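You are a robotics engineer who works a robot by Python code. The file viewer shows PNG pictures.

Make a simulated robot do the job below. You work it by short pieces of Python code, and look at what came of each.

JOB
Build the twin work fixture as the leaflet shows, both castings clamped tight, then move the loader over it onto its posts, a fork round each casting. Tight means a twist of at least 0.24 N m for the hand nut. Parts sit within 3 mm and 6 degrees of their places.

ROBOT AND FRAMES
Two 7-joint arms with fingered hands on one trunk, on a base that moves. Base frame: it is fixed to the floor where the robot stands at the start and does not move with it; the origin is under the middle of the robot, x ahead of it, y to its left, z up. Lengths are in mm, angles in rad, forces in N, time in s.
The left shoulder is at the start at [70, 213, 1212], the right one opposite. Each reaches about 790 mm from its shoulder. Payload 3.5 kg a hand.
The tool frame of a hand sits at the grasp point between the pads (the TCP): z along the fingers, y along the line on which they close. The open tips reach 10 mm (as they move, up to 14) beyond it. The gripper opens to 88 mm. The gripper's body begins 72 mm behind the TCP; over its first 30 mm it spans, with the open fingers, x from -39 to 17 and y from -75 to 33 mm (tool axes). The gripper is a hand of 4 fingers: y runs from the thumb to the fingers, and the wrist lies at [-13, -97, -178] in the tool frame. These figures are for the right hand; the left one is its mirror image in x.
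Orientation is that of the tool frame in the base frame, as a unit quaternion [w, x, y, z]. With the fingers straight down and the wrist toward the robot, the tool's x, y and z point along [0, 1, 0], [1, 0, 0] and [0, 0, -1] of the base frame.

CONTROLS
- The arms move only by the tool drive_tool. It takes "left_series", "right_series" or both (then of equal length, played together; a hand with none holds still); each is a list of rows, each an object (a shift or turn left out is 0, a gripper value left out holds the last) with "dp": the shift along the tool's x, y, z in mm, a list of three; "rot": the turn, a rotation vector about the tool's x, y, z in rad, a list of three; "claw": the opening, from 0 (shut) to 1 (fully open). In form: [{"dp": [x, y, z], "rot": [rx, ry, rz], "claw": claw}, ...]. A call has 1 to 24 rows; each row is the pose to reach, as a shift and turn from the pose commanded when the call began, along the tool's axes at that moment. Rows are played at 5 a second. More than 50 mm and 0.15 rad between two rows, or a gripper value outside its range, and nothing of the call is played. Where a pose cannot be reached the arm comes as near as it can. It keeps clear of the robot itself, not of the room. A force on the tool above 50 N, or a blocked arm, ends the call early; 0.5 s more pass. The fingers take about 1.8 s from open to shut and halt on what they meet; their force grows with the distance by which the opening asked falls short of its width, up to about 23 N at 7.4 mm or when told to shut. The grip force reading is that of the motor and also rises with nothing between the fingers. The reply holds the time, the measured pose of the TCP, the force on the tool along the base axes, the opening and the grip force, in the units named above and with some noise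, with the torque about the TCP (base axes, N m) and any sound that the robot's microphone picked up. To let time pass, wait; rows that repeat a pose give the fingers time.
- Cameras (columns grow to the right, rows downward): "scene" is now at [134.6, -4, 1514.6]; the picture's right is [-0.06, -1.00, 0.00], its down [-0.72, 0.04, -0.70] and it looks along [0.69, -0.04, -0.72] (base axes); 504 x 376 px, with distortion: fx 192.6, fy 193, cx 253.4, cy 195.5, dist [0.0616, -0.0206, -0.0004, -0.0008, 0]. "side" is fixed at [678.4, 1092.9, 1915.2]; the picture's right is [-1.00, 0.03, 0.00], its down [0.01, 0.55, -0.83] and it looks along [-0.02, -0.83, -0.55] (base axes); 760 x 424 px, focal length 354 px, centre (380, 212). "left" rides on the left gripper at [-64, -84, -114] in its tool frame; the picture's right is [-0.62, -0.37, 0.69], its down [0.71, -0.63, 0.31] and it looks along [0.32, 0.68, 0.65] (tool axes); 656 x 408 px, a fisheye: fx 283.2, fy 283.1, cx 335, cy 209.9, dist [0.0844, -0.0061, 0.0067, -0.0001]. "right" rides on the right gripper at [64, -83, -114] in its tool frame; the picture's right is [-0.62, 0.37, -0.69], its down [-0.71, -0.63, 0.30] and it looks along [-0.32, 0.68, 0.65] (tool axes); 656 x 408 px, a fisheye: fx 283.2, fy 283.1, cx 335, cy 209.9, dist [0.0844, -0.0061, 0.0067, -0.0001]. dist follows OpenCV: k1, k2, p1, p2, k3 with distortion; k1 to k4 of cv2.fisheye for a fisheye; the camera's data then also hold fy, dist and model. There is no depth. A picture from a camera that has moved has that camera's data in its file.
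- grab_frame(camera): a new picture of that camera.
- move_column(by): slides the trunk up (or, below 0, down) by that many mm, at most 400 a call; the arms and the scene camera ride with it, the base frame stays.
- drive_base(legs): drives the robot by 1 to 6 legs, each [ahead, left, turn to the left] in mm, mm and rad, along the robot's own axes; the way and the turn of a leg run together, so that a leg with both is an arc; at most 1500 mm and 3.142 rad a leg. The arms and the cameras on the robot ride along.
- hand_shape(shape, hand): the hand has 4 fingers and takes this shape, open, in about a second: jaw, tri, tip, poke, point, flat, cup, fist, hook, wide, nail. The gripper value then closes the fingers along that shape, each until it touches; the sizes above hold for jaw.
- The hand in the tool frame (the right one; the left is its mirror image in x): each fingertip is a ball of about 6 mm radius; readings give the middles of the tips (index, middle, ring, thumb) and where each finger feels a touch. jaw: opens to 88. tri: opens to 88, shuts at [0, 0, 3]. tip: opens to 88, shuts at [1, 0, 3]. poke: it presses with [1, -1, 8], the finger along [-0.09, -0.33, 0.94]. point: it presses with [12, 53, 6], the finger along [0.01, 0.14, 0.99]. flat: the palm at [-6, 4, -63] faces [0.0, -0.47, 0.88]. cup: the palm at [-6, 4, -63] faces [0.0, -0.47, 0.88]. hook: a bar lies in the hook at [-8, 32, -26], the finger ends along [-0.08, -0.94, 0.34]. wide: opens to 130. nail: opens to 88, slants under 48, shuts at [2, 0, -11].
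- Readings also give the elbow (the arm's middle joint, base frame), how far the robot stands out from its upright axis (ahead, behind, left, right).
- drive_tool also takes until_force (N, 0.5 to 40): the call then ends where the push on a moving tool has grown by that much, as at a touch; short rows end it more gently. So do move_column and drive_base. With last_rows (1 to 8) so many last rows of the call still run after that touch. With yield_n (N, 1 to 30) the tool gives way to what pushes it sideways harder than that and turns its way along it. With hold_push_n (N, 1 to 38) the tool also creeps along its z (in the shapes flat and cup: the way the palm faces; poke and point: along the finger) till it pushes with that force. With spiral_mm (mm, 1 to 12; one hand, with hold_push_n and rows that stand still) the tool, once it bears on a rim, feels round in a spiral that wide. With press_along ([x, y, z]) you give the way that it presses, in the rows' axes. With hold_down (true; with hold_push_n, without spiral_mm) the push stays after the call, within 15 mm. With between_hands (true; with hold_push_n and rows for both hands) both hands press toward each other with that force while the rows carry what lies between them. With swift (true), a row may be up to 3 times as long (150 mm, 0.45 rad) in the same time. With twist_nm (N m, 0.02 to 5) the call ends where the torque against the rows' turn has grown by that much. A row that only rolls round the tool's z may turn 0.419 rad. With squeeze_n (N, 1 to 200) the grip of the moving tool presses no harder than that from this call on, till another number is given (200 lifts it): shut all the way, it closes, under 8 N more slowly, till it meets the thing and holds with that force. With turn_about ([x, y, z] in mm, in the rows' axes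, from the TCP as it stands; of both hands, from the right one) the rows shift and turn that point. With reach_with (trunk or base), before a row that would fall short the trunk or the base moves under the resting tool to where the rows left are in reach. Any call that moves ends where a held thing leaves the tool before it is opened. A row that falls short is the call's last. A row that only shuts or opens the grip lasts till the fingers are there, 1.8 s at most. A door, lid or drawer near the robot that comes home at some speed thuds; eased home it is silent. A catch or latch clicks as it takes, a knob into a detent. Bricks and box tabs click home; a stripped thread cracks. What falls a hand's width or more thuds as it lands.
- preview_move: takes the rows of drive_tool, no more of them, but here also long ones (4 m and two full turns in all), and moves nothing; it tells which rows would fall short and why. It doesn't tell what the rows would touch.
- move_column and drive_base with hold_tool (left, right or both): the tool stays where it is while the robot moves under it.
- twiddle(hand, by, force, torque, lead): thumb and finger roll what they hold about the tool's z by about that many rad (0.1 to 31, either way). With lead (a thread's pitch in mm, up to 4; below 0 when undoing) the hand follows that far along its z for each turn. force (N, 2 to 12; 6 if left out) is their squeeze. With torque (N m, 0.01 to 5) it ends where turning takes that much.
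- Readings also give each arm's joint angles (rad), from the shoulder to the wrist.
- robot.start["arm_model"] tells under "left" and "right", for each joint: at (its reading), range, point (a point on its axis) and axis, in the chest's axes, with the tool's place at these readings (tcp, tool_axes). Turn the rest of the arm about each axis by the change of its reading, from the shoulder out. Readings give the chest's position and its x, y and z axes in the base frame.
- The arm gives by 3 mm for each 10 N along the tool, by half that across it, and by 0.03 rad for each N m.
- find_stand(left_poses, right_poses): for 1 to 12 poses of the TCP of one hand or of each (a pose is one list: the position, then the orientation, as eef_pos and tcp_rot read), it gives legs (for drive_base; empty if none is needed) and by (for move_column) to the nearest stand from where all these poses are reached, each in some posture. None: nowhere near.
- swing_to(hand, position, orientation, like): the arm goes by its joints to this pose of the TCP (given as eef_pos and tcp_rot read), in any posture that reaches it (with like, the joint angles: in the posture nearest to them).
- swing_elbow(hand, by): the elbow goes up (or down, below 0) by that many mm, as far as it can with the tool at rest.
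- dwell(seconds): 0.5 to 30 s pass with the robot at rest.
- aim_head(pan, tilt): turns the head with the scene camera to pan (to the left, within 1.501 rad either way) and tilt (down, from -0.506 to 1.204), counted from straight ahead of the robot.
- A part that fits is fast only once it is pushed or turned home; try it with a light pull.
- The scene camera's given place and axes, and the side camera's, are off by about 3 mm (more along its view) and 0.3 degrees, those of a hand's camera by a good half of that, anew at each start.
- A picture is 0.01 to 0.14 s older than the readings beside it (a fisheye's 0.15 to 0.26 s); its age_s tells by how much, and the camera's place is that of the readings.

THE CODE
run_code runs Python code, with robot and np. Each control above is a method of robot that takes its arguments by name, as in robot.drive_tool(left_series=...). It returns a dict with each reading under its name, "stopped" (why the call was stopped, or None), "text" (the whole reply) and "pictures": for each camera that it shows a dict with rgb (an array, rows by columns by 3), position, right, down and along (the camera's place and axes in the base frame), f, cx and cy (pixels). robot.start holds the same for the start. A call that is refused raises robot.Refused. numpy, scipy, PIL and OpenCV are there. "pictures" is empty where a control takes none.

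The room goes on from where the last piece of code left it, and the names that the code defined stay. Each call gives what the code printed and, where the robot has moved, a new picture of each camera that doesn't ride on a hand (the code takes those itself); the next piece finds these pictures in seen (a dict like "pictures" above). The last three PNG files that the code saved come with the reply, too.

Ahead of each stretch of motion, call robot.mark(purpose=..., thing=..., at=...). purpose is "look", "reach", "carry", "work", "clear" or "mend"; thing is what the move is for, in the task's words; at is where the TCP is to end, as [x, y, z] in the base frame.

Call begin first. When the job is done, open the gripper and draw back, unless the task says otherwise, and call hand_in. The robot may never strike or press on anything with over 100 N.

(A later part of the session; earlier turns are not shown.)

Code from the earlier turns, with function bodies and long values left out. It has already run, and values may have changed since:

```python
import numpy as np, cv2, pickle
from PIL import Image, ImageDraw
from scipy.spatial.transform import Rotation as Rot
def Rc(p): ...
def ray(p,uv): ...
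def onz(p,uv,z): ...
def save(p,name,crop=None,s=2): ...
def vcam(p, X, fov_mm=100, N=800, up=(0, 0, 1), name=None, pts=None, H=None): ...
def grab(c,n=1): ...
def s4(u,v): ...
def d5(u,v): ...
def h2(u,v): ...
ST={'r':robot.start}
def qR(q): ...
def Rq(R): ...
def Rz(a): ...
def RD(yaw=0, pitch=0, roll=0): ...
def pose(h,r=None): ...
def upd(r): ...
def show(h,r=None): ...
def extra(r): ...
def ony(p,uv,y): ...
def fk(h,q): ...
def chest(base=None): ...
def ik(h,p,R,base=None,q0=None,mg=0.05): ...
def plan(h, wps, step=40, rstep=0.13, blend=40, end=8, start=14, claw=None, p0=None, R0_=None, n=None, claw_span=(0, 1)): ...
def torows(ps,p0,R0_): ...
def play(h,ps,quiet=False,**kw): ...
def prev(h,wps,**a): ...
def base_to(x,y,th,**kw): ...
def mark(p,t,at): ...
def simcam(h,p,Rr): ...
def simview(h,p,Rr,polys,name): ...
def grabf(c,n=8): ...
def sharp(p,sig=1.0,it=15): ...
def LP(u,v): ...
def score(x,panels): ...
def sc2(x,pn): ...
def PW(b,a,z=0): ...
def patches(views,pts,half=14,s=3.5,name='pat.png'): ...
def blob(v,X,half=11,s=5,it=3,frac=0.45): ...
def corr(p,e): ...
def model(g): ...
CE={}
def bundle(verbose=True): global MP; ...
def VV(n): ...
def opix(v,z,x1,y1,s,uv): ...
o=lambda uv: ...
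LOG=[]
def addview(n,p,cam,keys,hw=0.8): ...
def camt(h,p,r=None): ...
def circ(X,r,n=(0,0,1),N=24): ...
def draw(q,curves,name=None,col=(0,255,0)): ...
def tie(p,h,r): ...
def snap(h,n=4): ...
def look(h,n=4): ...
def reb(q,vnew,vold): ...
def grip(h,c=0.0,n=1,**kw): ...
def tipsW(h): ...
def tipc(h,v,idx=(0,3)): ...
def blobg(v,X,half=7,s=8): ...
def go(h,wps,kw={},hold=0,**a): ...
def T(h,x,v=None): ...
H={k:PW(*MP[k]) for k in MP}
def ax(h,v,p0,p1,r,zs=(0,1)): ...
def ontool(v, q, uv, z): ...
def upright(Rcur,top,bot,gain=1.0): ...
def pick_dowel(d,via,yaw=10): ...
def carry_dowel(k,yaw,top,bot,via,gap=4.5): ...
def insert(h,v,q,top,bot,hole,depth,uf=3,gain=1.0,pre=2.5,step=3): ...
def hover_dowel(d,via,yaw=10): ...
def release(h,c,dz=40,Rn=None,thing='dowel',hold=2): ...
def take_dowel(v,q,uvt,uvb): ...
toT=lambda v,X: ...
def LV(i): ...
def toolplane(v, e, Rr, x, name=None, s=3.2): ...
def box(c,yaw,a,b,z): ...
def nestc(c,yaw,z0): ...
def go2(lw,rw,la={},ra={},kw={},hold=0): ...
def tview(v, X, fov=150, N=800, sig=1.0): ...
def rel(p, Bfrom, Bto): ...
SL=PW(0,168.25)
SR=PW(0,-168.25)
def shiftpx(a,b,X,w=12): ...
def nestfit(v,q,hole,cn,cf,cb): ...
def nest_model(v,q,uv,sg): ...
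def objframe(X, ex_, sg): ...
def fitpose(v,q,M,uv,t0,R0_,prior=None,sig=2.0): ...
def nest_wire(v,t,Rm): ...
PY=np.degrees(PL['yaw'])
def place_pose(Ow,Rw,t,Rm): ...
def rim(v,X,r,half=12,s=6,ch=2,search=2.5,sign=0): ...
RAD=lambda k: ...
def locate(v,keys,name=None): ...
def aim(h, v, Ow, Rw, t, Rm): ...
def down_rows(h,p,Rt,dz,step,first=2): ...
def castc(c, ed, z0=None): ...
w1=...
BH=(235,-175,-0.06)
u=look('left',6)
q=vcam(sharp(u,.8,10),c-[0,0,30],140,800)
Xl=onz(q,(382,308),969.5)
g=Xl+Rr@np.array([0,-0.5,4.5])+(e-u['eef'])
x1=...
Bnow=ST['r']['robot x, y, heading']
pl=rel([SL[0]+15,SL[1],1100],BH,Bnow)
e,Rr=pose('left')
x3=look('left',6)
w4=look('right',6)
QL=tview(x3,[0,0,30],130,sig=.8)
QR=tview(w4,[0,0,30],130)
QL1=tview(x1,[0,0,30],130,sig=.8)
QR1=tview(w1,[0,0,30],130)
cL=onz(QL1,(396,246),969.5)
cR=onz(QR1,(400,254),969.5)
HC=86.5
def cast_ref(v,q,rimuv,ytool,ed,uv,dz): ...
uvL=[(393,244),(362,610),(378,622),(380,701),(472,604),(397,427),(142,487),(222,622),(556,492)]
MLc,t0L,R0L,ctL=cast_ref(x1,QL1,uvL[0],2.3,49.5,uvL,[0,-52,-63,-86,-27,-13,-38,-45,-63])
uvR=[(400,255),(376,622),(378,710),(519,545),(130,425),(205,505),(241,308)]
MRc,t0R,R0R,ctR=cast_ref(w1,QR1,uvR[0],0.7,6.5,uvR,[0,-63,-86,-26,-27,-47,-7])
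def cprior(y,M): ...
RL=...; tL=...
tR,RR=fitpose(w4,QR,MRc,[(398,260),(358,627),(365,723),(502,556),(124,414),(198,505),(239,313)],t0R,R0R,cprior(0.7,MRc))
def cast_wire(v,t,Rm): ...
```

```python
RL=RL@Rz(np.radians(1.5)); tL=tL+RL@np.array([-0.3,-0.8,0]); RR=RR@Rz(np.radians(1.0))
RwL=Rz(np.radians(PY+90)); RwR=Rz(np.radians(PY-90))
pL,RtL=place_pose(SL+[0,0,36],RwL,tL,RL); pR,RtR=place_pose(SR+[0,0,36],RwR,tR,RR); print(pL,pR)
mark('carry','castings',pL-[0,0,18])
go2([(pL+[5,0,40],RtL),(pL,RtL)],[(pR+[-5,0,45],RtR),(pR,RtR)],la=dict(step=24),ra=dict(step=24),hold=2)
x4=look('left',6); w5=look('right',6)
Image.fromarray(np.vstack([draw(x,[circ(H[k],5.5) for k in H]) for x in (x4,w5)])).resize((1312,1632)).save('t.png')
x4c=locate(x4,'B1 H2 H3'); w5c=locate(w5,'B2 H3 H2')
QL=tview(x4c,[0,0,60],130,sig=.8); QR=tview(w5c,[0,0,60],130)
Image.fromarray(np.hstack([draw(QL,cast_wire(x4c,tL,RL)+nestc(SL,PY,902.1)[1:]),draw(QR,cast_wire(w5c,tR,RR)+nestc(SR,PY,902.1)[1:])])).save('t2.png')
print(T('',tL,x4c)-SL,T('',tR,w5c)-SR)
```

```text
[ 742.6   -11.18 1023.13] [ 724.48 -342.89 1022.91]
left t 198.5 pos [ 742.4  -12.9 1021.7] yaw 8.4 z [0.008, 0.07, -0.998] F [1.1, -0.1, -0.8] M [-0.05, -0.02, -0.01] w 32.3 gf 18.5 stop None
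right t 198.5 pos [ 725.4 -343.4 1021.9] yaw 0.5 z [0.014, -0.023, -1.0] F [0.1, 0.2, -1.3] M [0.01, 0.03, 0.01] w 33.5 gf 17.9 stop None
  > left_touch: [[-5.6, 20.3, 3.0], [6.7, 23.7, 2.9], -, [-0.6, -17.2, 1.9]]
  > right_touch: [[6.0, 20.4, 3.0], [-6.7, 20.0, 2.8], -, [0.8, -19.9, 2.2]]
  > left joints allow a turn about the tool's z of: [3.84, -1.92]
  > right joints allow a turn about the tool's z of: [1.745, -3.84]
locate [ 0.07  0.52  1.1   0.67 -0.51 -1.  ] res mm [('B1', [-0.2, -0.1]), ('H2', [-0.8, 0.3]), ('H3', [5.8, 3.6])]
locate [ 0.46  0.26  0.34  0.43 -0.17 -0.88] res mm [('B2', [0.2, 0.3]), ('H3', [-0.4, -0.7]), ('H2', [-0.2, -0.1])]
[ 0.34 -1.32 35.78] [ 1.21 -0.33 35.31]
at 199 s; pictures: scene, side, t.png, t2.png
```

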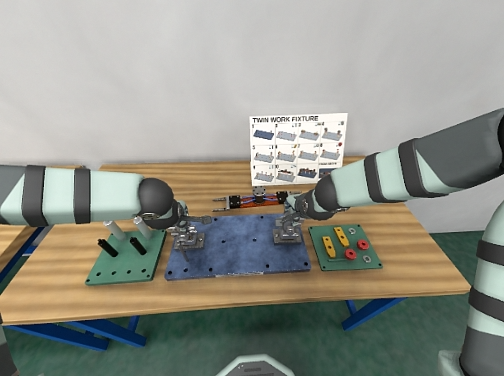

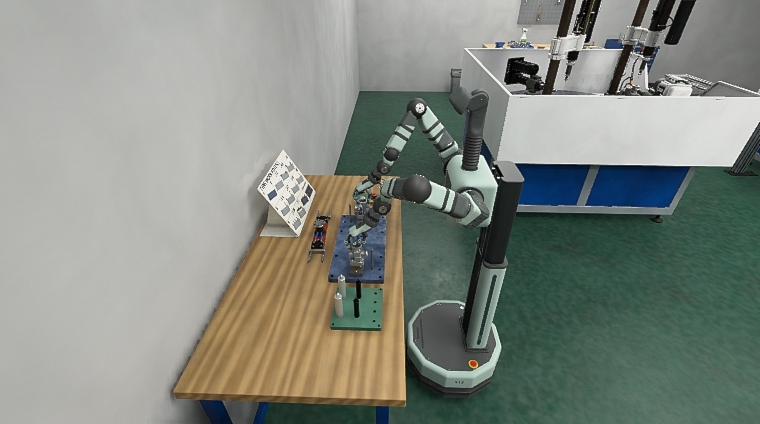

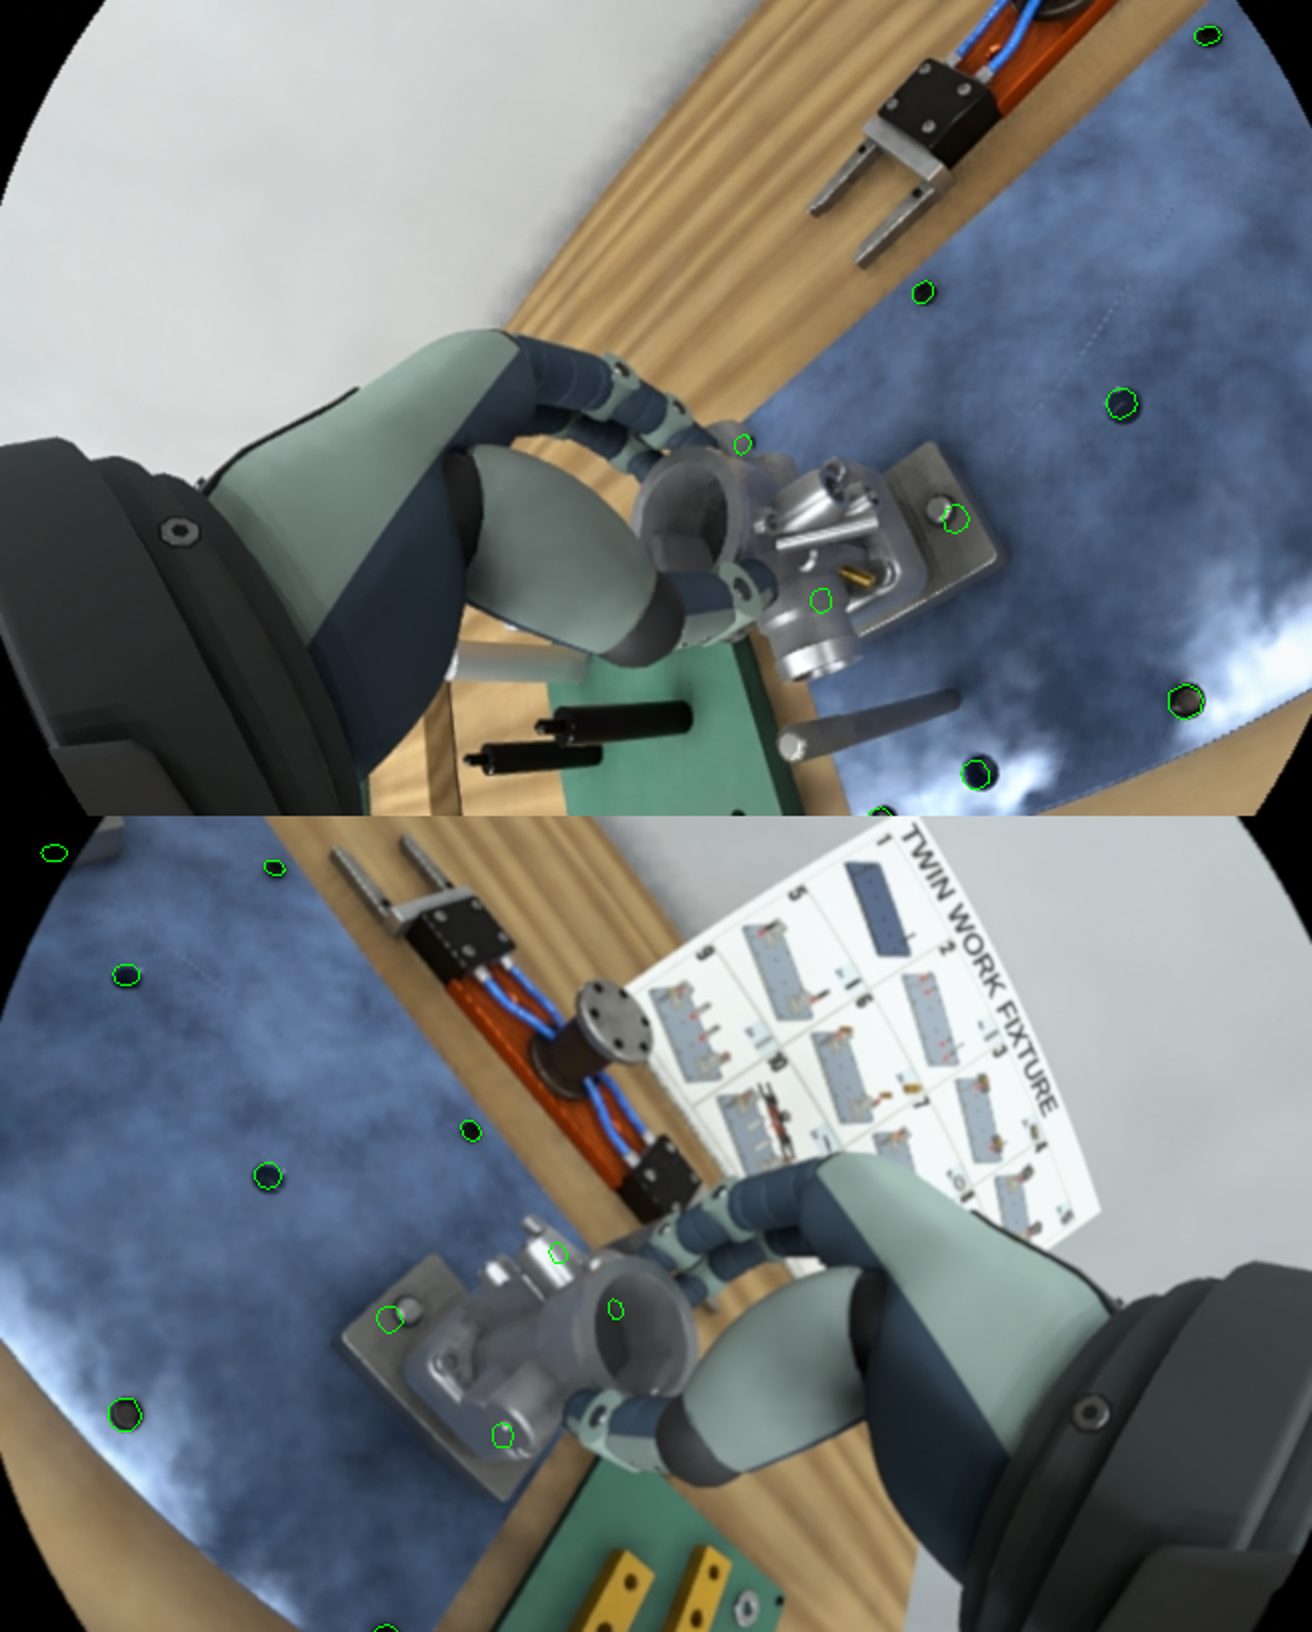

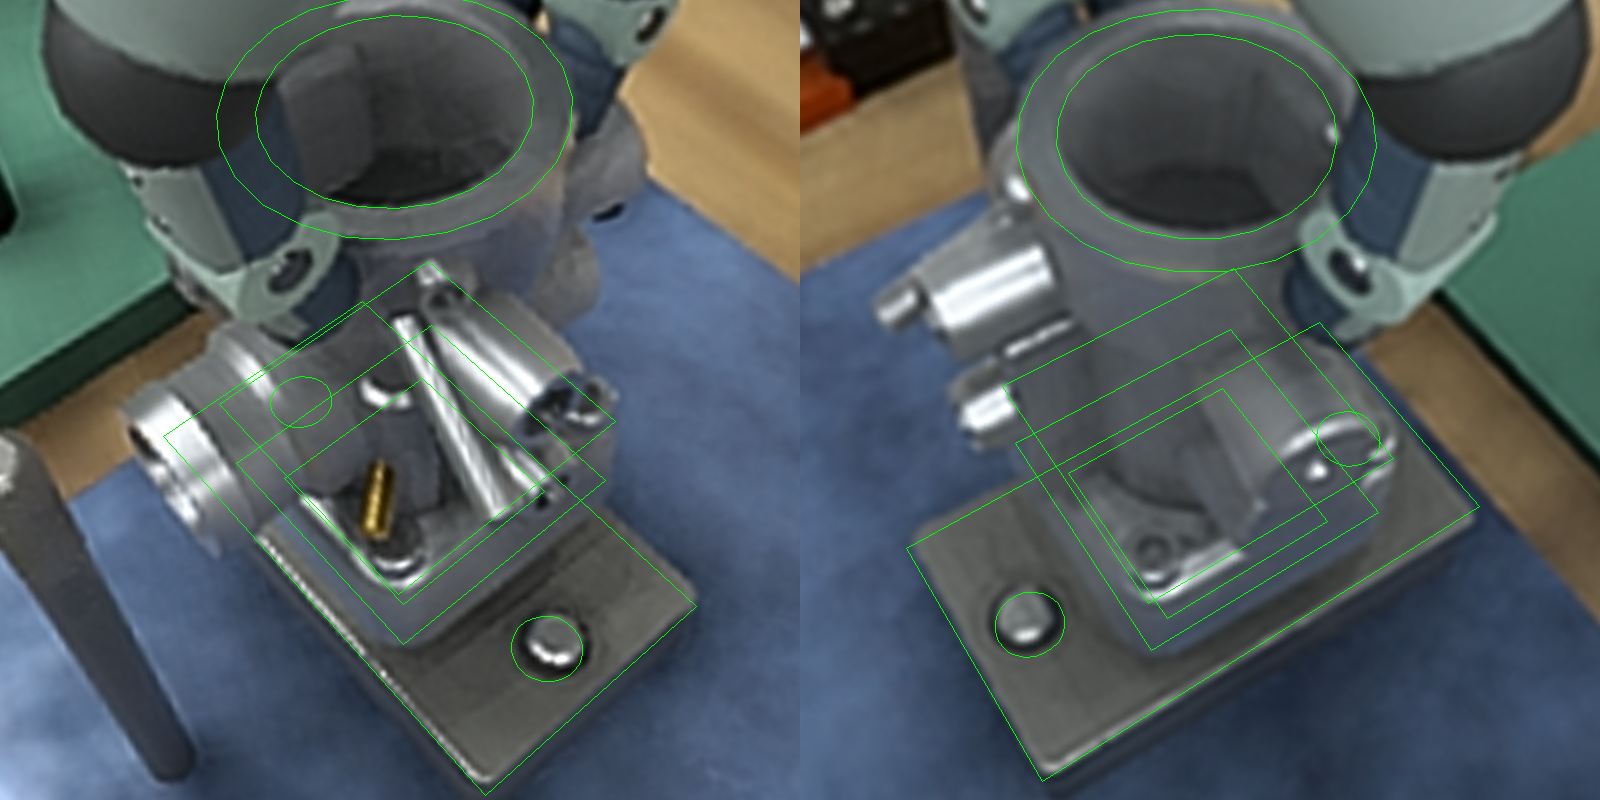

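```python
pL,RtL=aim('left',x4c,SL+[0.5,0,32],RwL,tL,RL); pR,RtR=aim('right',w5c,SR+[0,0,32],RwR,tR,RR)
a_=down_rows('left',pL,RtL,16,2.3); b_=down_rows('right',pR,RtR,16,2.3)
r=upd(robot.drive_tool(left_series=torows(a_,*pose('left')),right_series=torows(b_,*pose('right')),until_force=6))
show('left');show('right');extra(r)
print('heights',T('left',tL)[2]-920.1,T('right',tR)[2]-920.1)
x5=look('left',4); w6=look('right',4)
Image.fromarray(np.hstack([draw(tview(x5,[0,0,60],130,sig=.8),cast_wire(x5,tL,RL)[:1]),draw(tview(w6,[0,0,60],130),cast_wire(w6,tR,RR)[:1])])).save('t2.png')
```

```text
left t 201.1 pos [ 743.7   -9.6 1006.8] yaw 8.4 z [-0.004, 0.072, -0.997] F [0.4, 0.4, 0.8] M [0.01, -0.07, 0.03] w 32.7 gf 17.6 stop stopped in row 9 (left hand): the force on the tool changed by as much as was asked; the commanded pose now lies on the row's line, as far along as the tool got
right t 201.1 pos [ 723.9 -342.2 1007. ] yaw 1.0 z [0.016, -0.021, -1.0] F [1.2, -0.2, 0.0] M [-0.01, -0.02, 0.0] w 33.1 gf 18.4 stop stopped in row 9 (left hand): the force on the tool changed by as much as was asked; the commanded pose now lies on the row's line, as far along as the tool got
  > left_touch: [[-5.7, 21.4, 3.3], [6.2, 24.1, 3.2], -, [0.6, -15.5, 2.3]]
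  > right_touch: [[5.5, 21.1, 2.7], [-5.6, 21.1, 3.2], -, [1.2, -20.0, 2.6]]
  > left joints allow a turn about the tool's z of: [3.84, -1.92]
  > right joints allow a turn about the tool's z of: [1.92, -3.665]
  > stopped in row 9 (left hand): the force on the tool changed by as much as was asked; the commanded pose now lies on the row's line, as far along as the tool got
heights 1.6738678332668542 2.107532060927838
at 201 s; pictures: scene, side, t2.png
```

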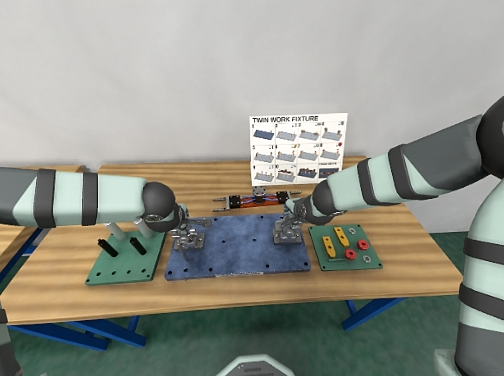

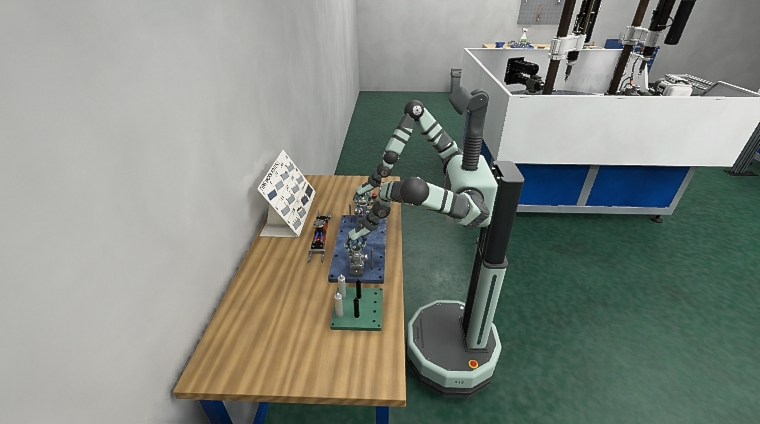

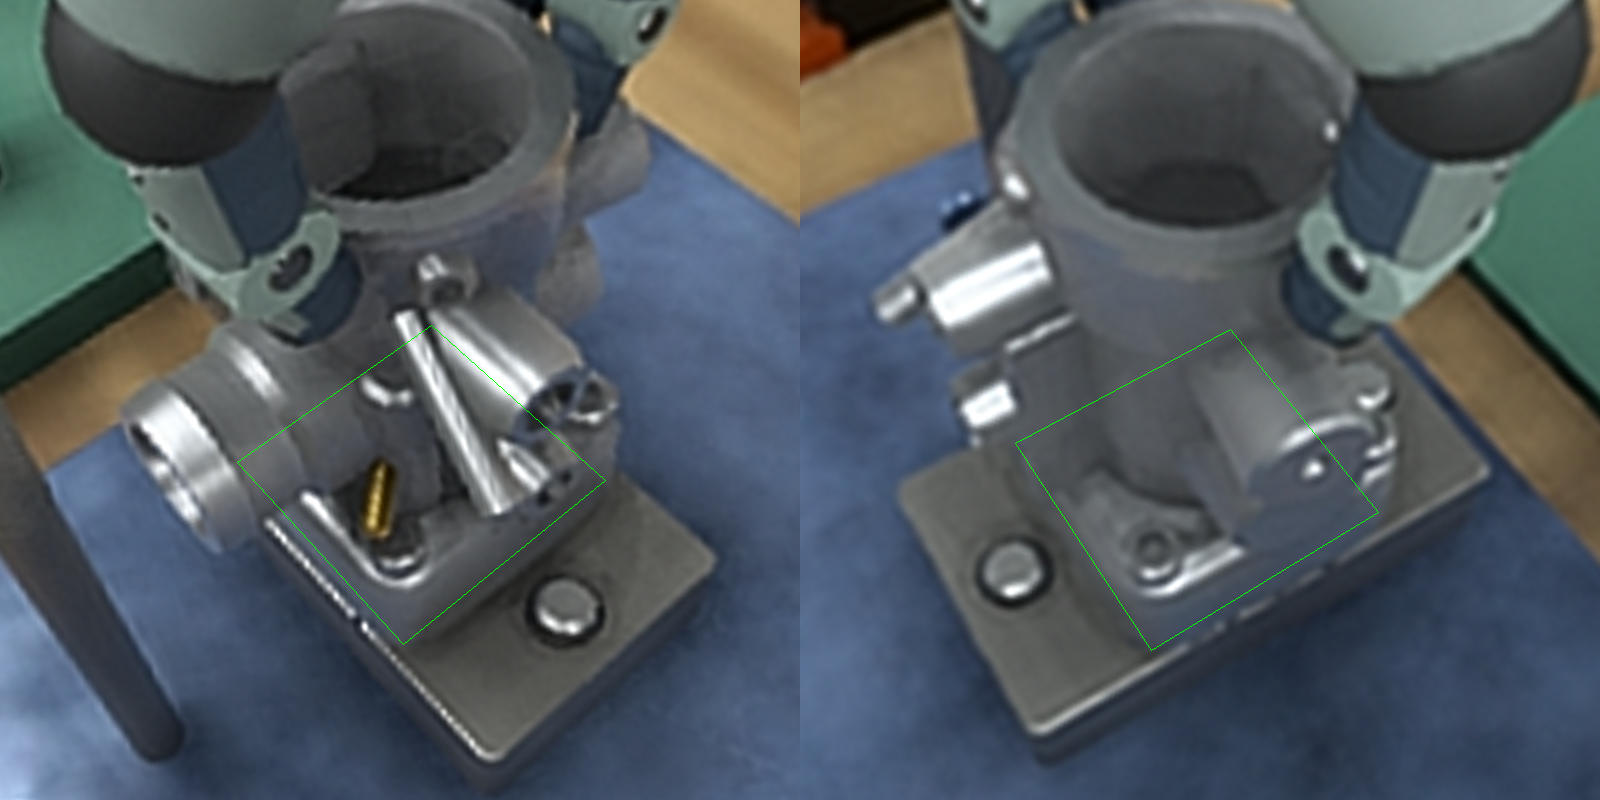

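```python
mark('clear','castings',pose('left')[0]+[0,0,50])
r=upd(robot.drive_tool(left_series=[{'claw':0.68}],right_series=[{'claw':0.68}])); show('left'); show('right'); extra(r)
x6=look('left',4); w7=look('right',4)
Image.fromarray(np.hstack([tview(x6,[0,0,60],130,sig=.8)['rgb'],tview(w7,[0,0,60],130)['rgb']])).save('t2.png')
for yw in (50,60,70,80,-80): print('K0',yw,ik('left',[653,-2,975],RD(yw),q0=[2.3,0.5,0.7,2.3,0.8,0.3,0.6]))
for yw in (-55,-65,-75): print('K1',yw,ik('left',[818,-349,975],RD(yw),q0=[1.9,-0.2,0.9,1.3,0.5,0,-0.8]))
# the folded ring finger, seen by the other hand's camera
h_,p_,r_=LOG[25]; e,Rr=pose('left',r_); i1=toolplane(LV(25),e,Rr,21,s=4)
h_,p_,r_=LOG[32]; e,Rr=pose('left',r_); i2=toolplane(LV(32),e,Rr,21,s=4)
Image.fromarray(np.hstack([i1[300:,300:],i2[300:,300:]])).save('t.png')
```

```text
left t 202.8 pos [ 742.   -10.1 1007. ] yaw 8.4 z [-0.004, 0.072, -0.997] F [-0.4, 0.1, -0.4] M [0.0, -0.01, 0.0] w 58.3 gf 0.0 stop None
right t 202.8 pos [ 724.1 -342.6 1005.5] yaw 1.0 z [0.016, -0.021, -1.0] F [-0.6, 0.3, 0.1] M [-0.03, 0.03, 0.0] w 60.2 gf 0.1 stop None
  > left joints allow a turn about the tool's z of: [3.84, -1.92]
  > right joints allow a turn about the tool's z of: [1.92, -3.665]
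K0 50 (array([2.32, 0.08, 0.7 , 2.29, 1.17, 0.03, 1.26]), 0.0, array([ 549.72,   28.29, 1392.15]))
K0 60 (array([ 2.29,  0.06,  0.72,  2.22,  1.21, -0.1 ,  1.37]), 0.0, array([ 553.7 ,   21.02, 1386.59]))
K0 70 (array([ 2.26,  0.05,  0.74,  2.14,  1.25, -0.22,  1.46]), 0.0, array([ 558.53,   17.06, 1379.66]))
K0 80 (array([ 2.23,  0.05,  0.75,  2.05,  1.3 , -0.33,  1.53]), 0.0, array([ 563.93,   15.54, 1371.65]))
K0 -80 (array([ 2.41,  0.9 ,  0.38,  2.11,  0.29, -0.38, -1.75]), 0.0, array([ 477.65,  251.36, 1332.99]))
K1 -55 (array([ 1.85, -0.22,  0.86,  0.94,  0.42, -0.34, -0.91]), 0.0, array([ 589.47,  -67.53, 1266.44]))
K1 -65 (array([ 1.82, -0.23,  0.82,  0.86,  0.32, -0.48, -1.04]), 0.0, array([ 590.91,  -67.78, 1258.8 ]))
K1 -75 (array([ 1.78, -0.25,  0.77,  0.74,  0.22, -0.65, -1.14]), 0.0, array([ 590.73,  -73.66, 1245.95]))
at 203 s; pictures: scene, side, t2.png, t.png
```

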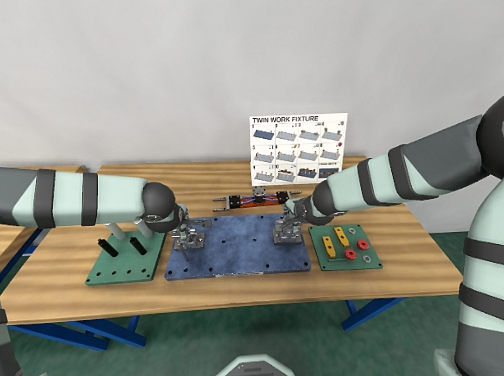

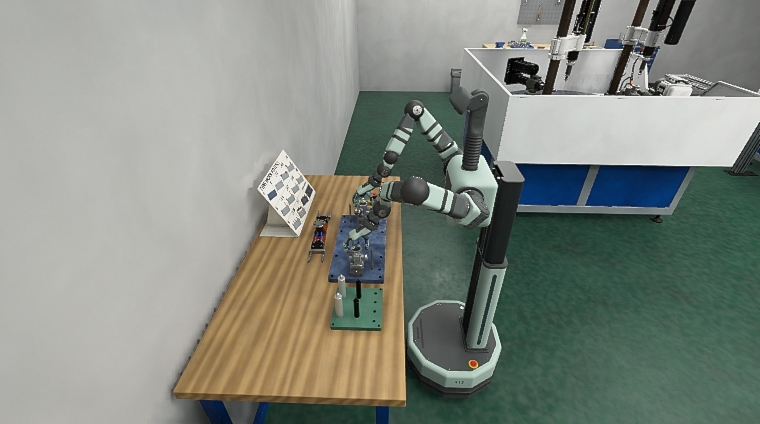

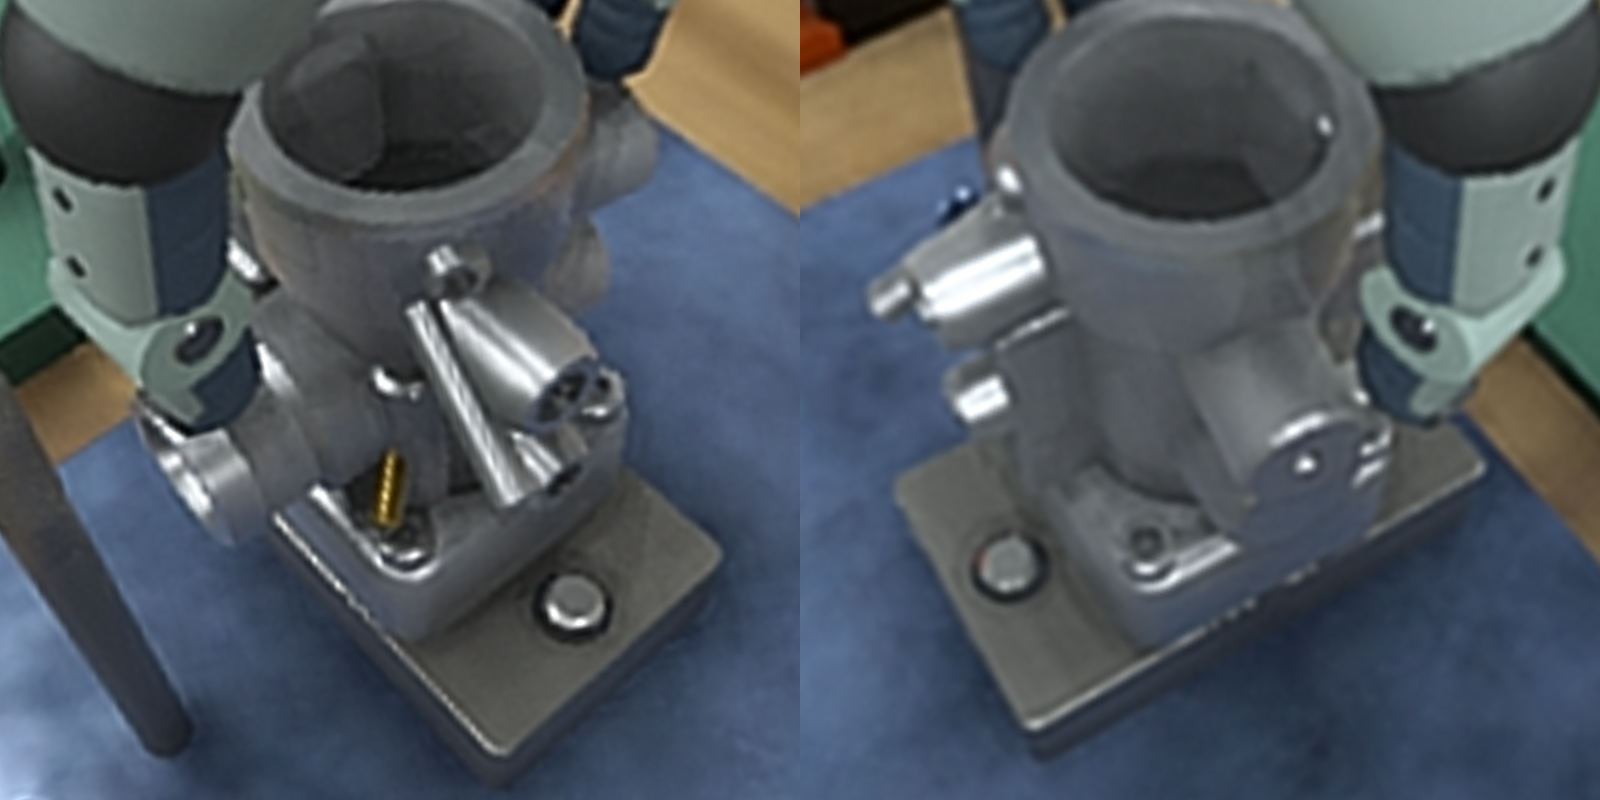

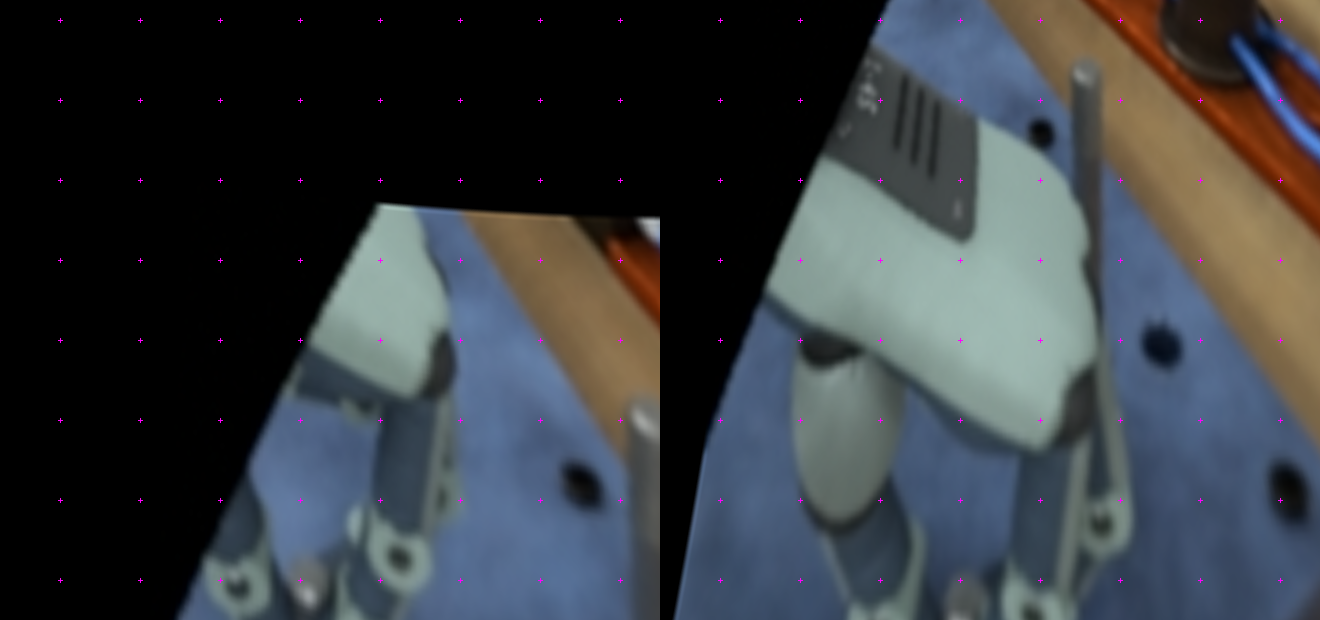

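```python
HP=[np.array([735.0,145.3,974.3]),np.array([740.7,235.3,974.3])]
el,_=pose('left'); er,_=pose('right'); Rt=RD(30); g=HP[0]-Rt@np.array([0,1.2,0])
mark('reach','heel pin',[g[0],g[1],970])
go2([(el+[0,0,55],None),([735,110,1062],RD(28)),([g[0],g[1],1035],Rt),([g[0],g[1],1000],Rt)],[(er+[0,0,60],None),([705,-450,1110],RD(0)),([690,-560,1120],RD(0))],la=dict(step=32,claw=0.36,claw_span=(0.3,1)),ra=dict(step=34),hold=2)
v=look('left',6); B_R=look('right',8)
def pinc(X): return [circ(X,8),circ(X+[0,0,11],3),circ(X-[0,0,77.3],8)]
q=vcam(sharp(v,.8,8),HP[0]-[0,0,25],110,900); _=draw(q,pinc(HP[0]),'t.png'); save(B_R,'r.png')
B_S=corr(grabf('scene',8),CE['scene']); B_D=corr(grabf('side',8),CE['side'])
Image.fromarray(np.hstack([vcam(B_D,S_+[0,0,55],160,700)['rgb'] for S_ in (SL,SR)])).save('t2.png')
```

```text
left t 206.1 pos [734.5 144.2 999.9] yaw 30.3 z [0.004, -0.0, -1.0] F [0.6, -0.2, -0.1] M [0.02, 0.02, 0.01] w 29.0 gf 0.2 stop None
right t 206.1 pos [ 688.3 -560.4 1120. ] yaw 0.0 z [0.006, 0.0, -1.0] F [0.5, -1.1, 0.8] M [0.0, 0.01, 0.02] w 60.2 gf 0.1 stop None
  > left joints allow a turn about the tool's z of: [4.363, -3.491]
  > right joints allow a turn about the tool's z of: [4.538, -3.665]
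at 206 s; pictures: scene, side, t.png, r.png, t2.png
```

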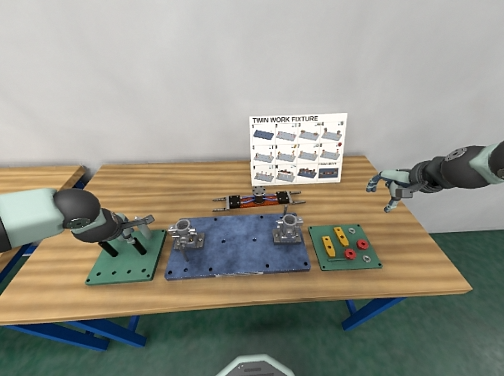

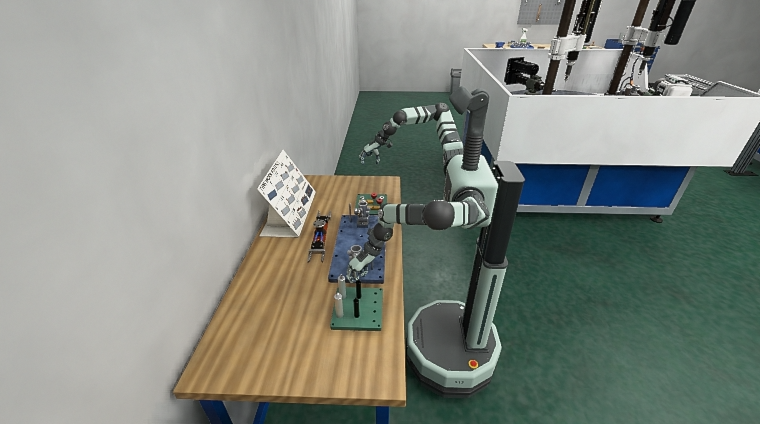

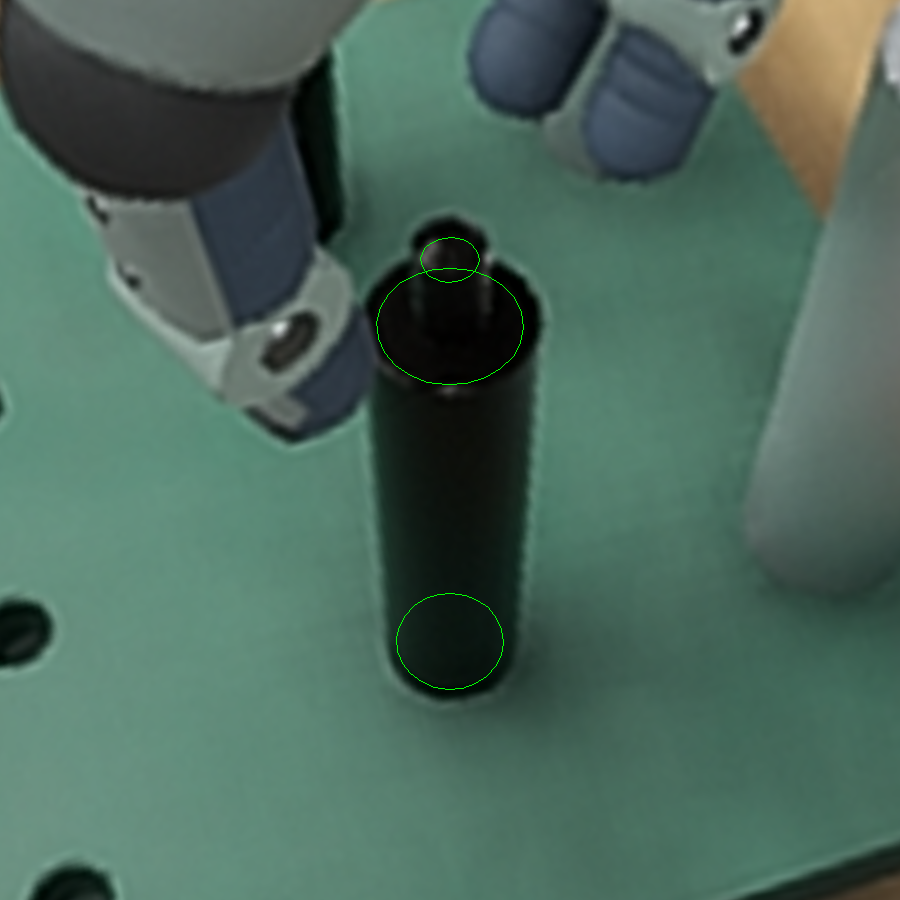

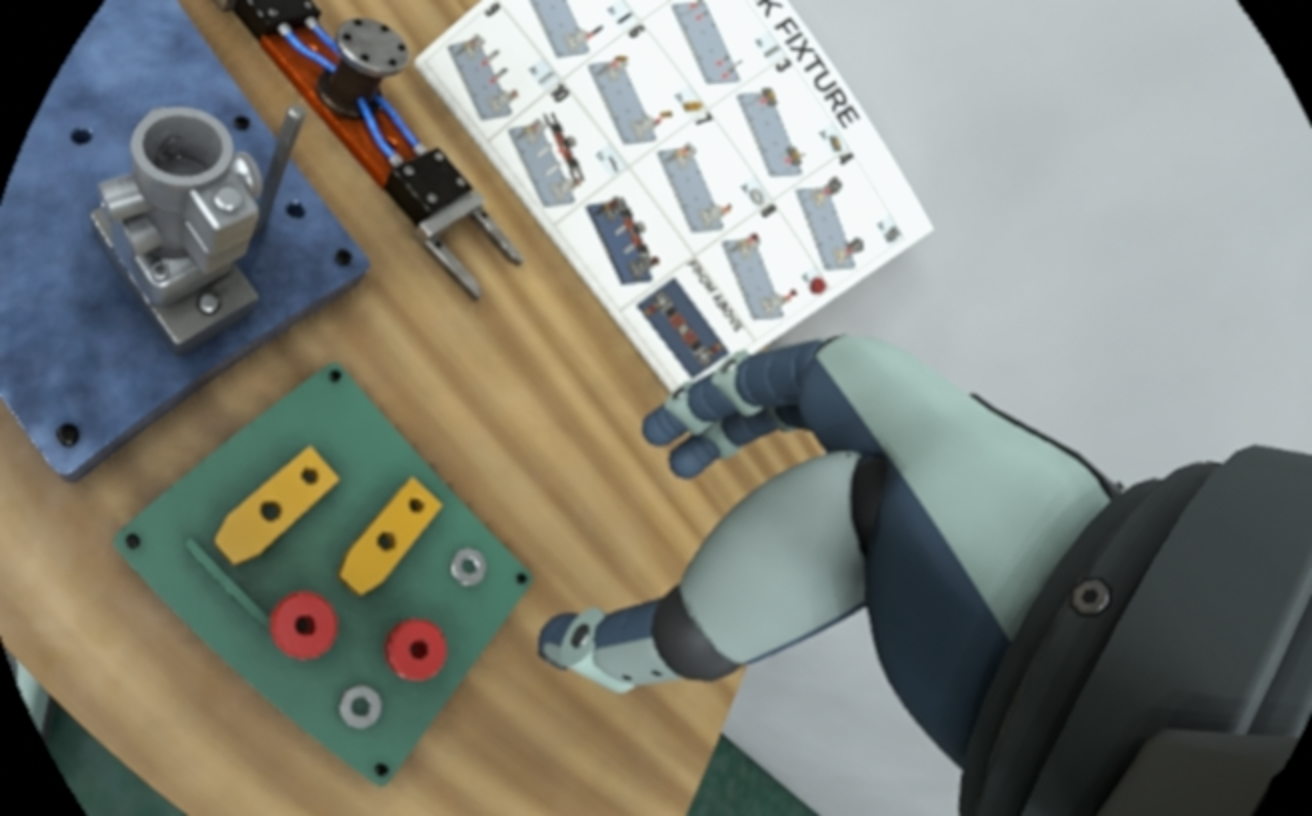

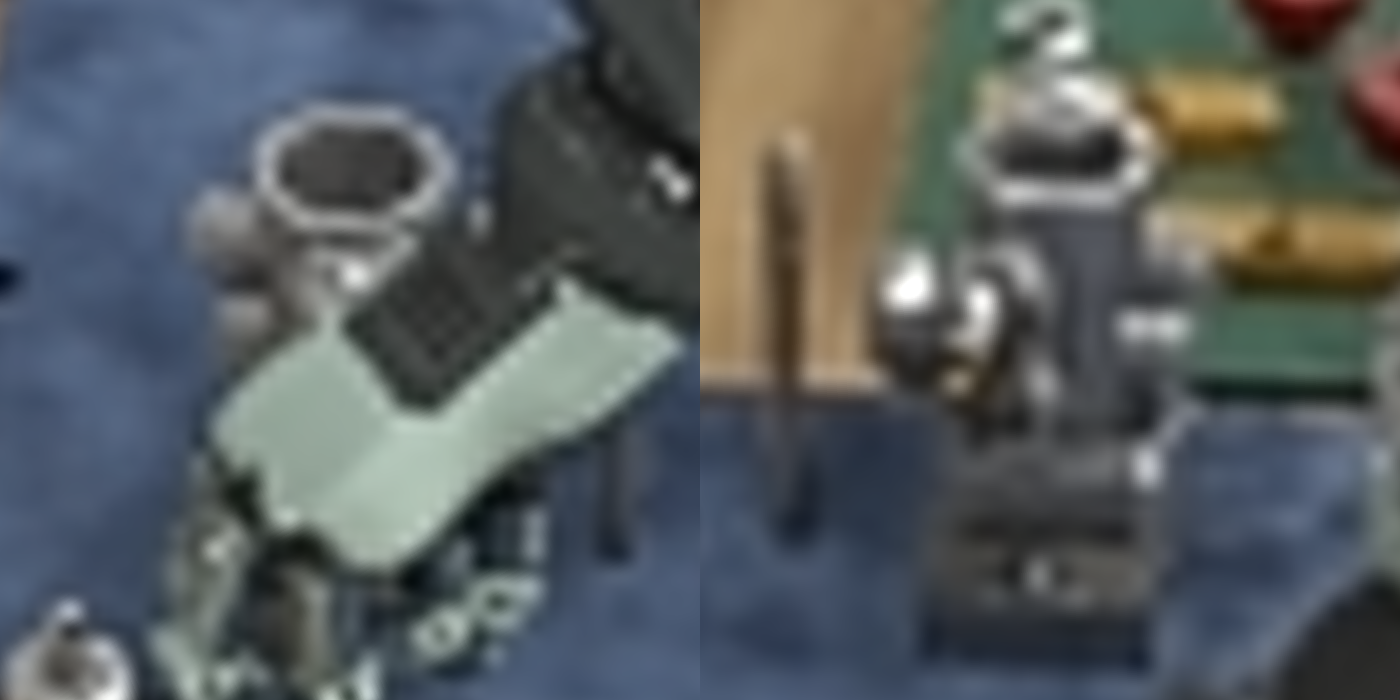

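```python
def take_pin(v,q,uvs,uvb,zs,thing,sq=12,dz=4,lift=28,yoff=1.0):
    a_=onz(q,uvs,zs); b_=onz(q,uvb,897); d=(a_+b_)/2; e,Rr=pose('left')
    g=d-Rr@np.array([0,yoff,0])+(e-v['eef']); g[2]=zs-dz; print(a_,b_,g)
    r=go('left',[(g,None)],step=14)
    r=grip('left',0.0,2,squeeze_n=sq)
    if sum(t is not None for t in [r['left_touch'][i] for i in (0,1,3)])<3: print('poor grip'); return None,None
    va=look('left',6); e,Rr=pose('left'); mark('carry',thing,e+[0,0,lift])
    go('left',[(e+[0,0,lift],None)],step=9,hold=2); print(ST['r']['left_fingertips'],ST['r']['left_mean force'])
    vb=look('left',6); return va,vb
va,vb=take_pin(v,q,(452,324),(453,642),974.3,'heel pin')
qa=tview(va,[0,0,40],110,sig=.8); qb=tview(vb,[0,0,40],110,sig=.8)
def gam(a,g=0.6): return (255*(a/255.)**g).astype(np.uint8)
Image.fromarray(gam(np.hstack([qa['rgb'],qb['rgb']]),0.7)).save('t.png')
```

```text
[735.25 145.33 974.3 ] [735.32 144.89 897.  ] [734.42 144.61 970.3 ]
left t 207.0 pos [733.9 146.2 969.3] yaw 30.3 z [0.004, 0.002, -1.0] F [0.7, 0.6, -0.5] M [0.01, -0.01, -0.02] w 29.0 gf 0.0 stop None
  > left joints allow a turn about the tool's z of: [4.363, -3.491]
left t 208.7 pos [733.6 145.1 969.5] yaw 30.3 z [0.005, 0.001, -1.0] F [0.8, 0.1, 0.1] M [0.0, -0.04, -0.02] w 11.1 gf 12.0 stop None
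  > left_touch: [[-4.3, 8.4, 3.2], [5.8, 9.4, 4.2], -, [-0.3, -10.6, 1.6]]
  > left joints allow a turn about the tool's z of: [4.363, -3.491]
  tips [[-7.1, 9.8, 4.5], [6.4, 12.1, 2.7], [21.0, -5.8, -51.3], [0.7, -14.0, 1.9]]
left t 210.1 pos [733.8 145.1 997.6] yaw 30.3 z [0.004, -0.0, -1.0] F [0.1, 0.0, -2.3] M [0.03, -0.01, 0.01] w 11.1 gf 11.9 stop None
  > left_touch: [[-4.9, 7.1, 4.1], [6.2, 9.0, 2.8], -, [0.5, -9.4, 1.5]]
  > left joints allow a turn about the tool's z of: [4.363, -3.491]
[[-7.1, 9.8, 4.5], [6.4, 12.1, 2.7], [21.6, -4.4, -54.3], [0.7, -14.0, 1.9]] [0.13, 0.12, -2.05]
at 210 s; pictures: scene, side, t.png
```

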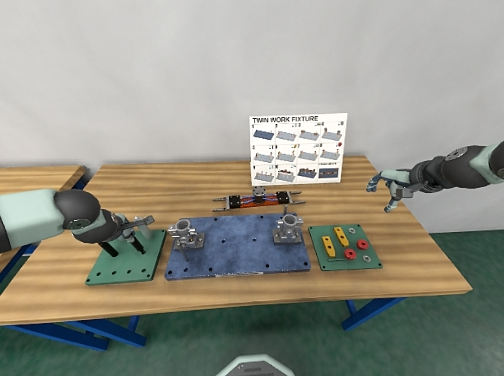

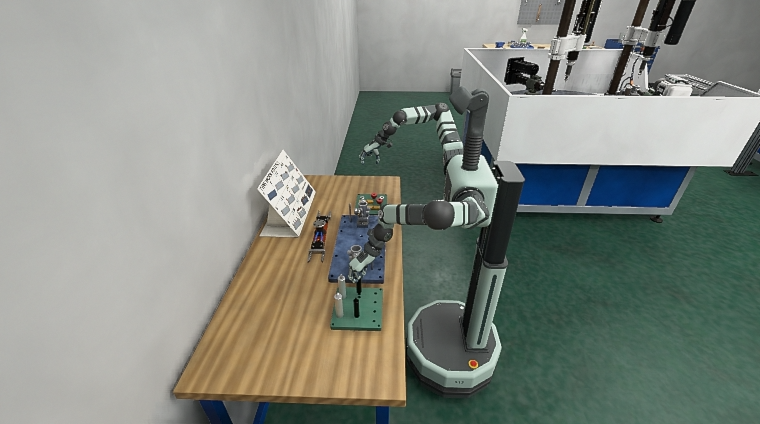

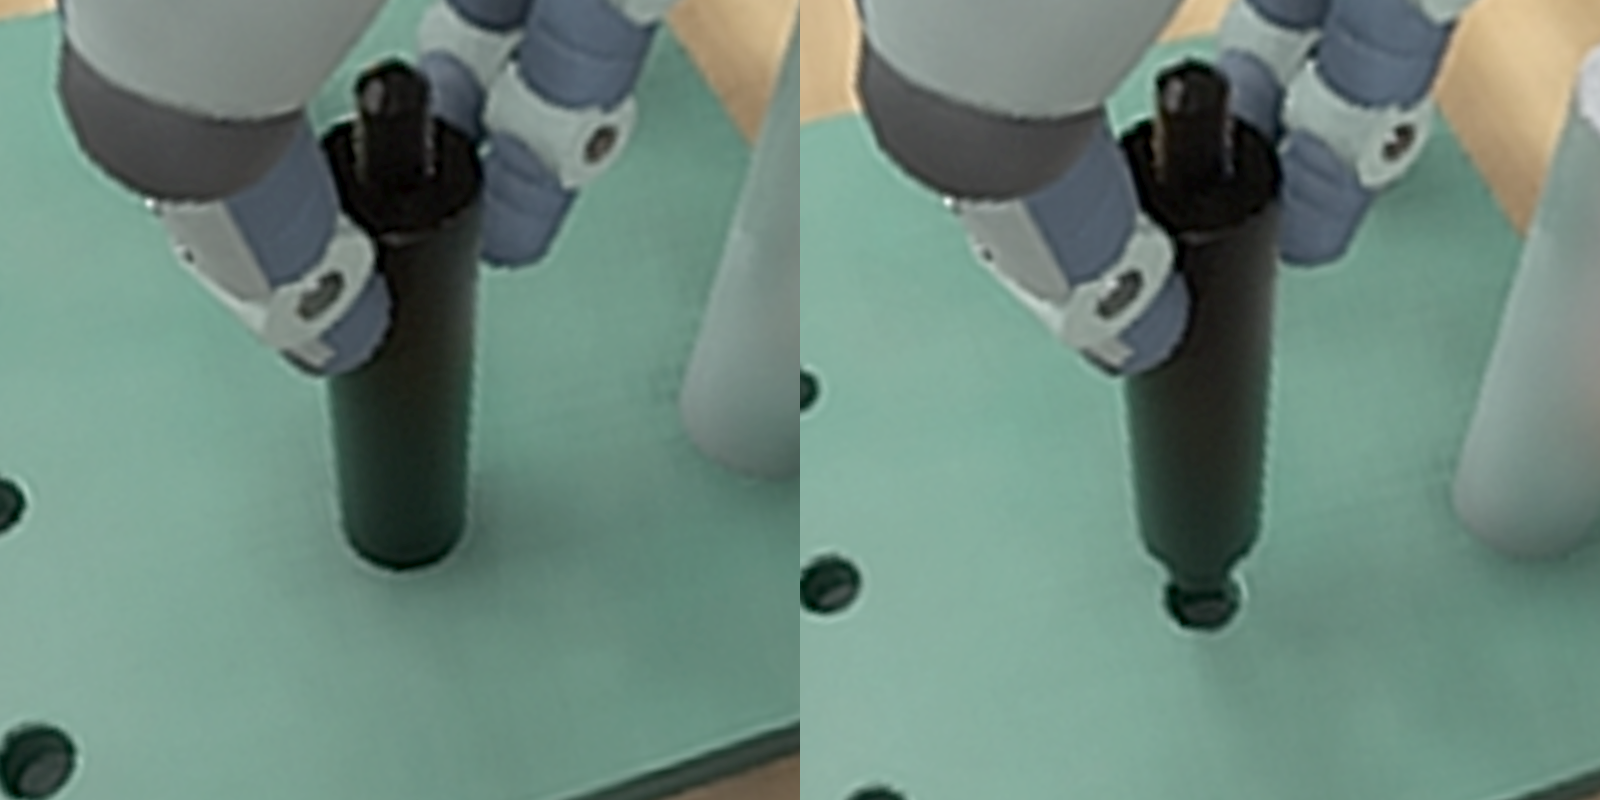

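```python
def pin_axis(va,qa,uv_top,uv_bot,L,qb=None,vb=None,uv_top2=None,uv_bot2=None):
    b0=toT(va,onz(qa,uv_bot,897)); t0=toT(va,onz(qa,uv_top,897+L)); print('in tray',t0,b0)
    if qb is not None: t0=ontool(vb,qb,uv_top2,t0[2]+0.3); b0=ontool(vb,qb,uv_bot2,b0[2]+0.3)
    return t0,b0
top,bot=pin_axis(va,qa,(399,170),(402,515),77.3,qb,vb,(397,170),(402,515)); print(top,bot)
def carry_pin(k,yaw,top,bot,via,thing,sp=14.5,gap=5,rb=10,keys=None,app=45):
    Rn,ang=upright(RD(yaw),top,bot); p1=H[k]+[0,0,sp+gap]-Rn@bot; print('tilt',ang)
    mark('carry',thing,p1-[0,0,sp+gap])
    go('left',via+([(p1+[0,0,app],Rn)] if app else [])+[(p1,Rn)],step=30,hold=2,blend=40,end=5)
    v=look('left',6); ax_=(bot-top)/np.linalg.norm(bot-top)
    q=vcam(sharp(v,0.8,8),T('left',bot,v),70,800); q['rgb']=gam(q['rgb'],0.7)
    im=draw(q,[circ(T('',bot,v),rb),circ(T('',bot+ax_*sp,v),5),circ(H[k],7.3)],'t.png'); print('end',T('left',bot,v),'hole',H[k]); return v,q,im
via=[([680,120,1003],RD(45)),([645,60,1003],RD(70))]
prev('left',via+[([653,-2,975],RD(72))])
v,q,im=carry_pin('K0',72,top,bot,via,'heel pin',app=0); save(v,'l.png')
```

```text
in tray [ 0.05 -0.11 -4.8 ] [-0.05  0.45 72.5 ]
[ 0.44  0.03 -4.5 ] [ 0.04  0.56 72.8 ]
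10 every row is in reach
left fingertips at the last pose, as now bent (base frame): [[663.0, 6.0, 971.0], [650.0, 12.0, 972.0], [632.0, 1.0, 1030.0], [649.0, -15.0, 973.0]]
tilt 0.4956564517642675
left t 212.9 pos [653.9  -2.7 994.8] yaw 72.1 z [-0.01, 0.002, -1.0] F [0.3, 0.2, -2.5] M [0.01, 0.04, -0.03] w 11.0 gf 12.1 stop None
  > left_touch: [[-4.9, 8.0, 4.2], [5.9, 8.8, 3.4], -, [-0.5, -9.6, 2.0]]
  > left joints allow a turn about the tool's z of: [4.712, -2.443]
end [653.27  -2.04 922.  ] hole [653.16  -1.71 902.12]
at 213 s; pictures: scene, side, t.png, l.png
```

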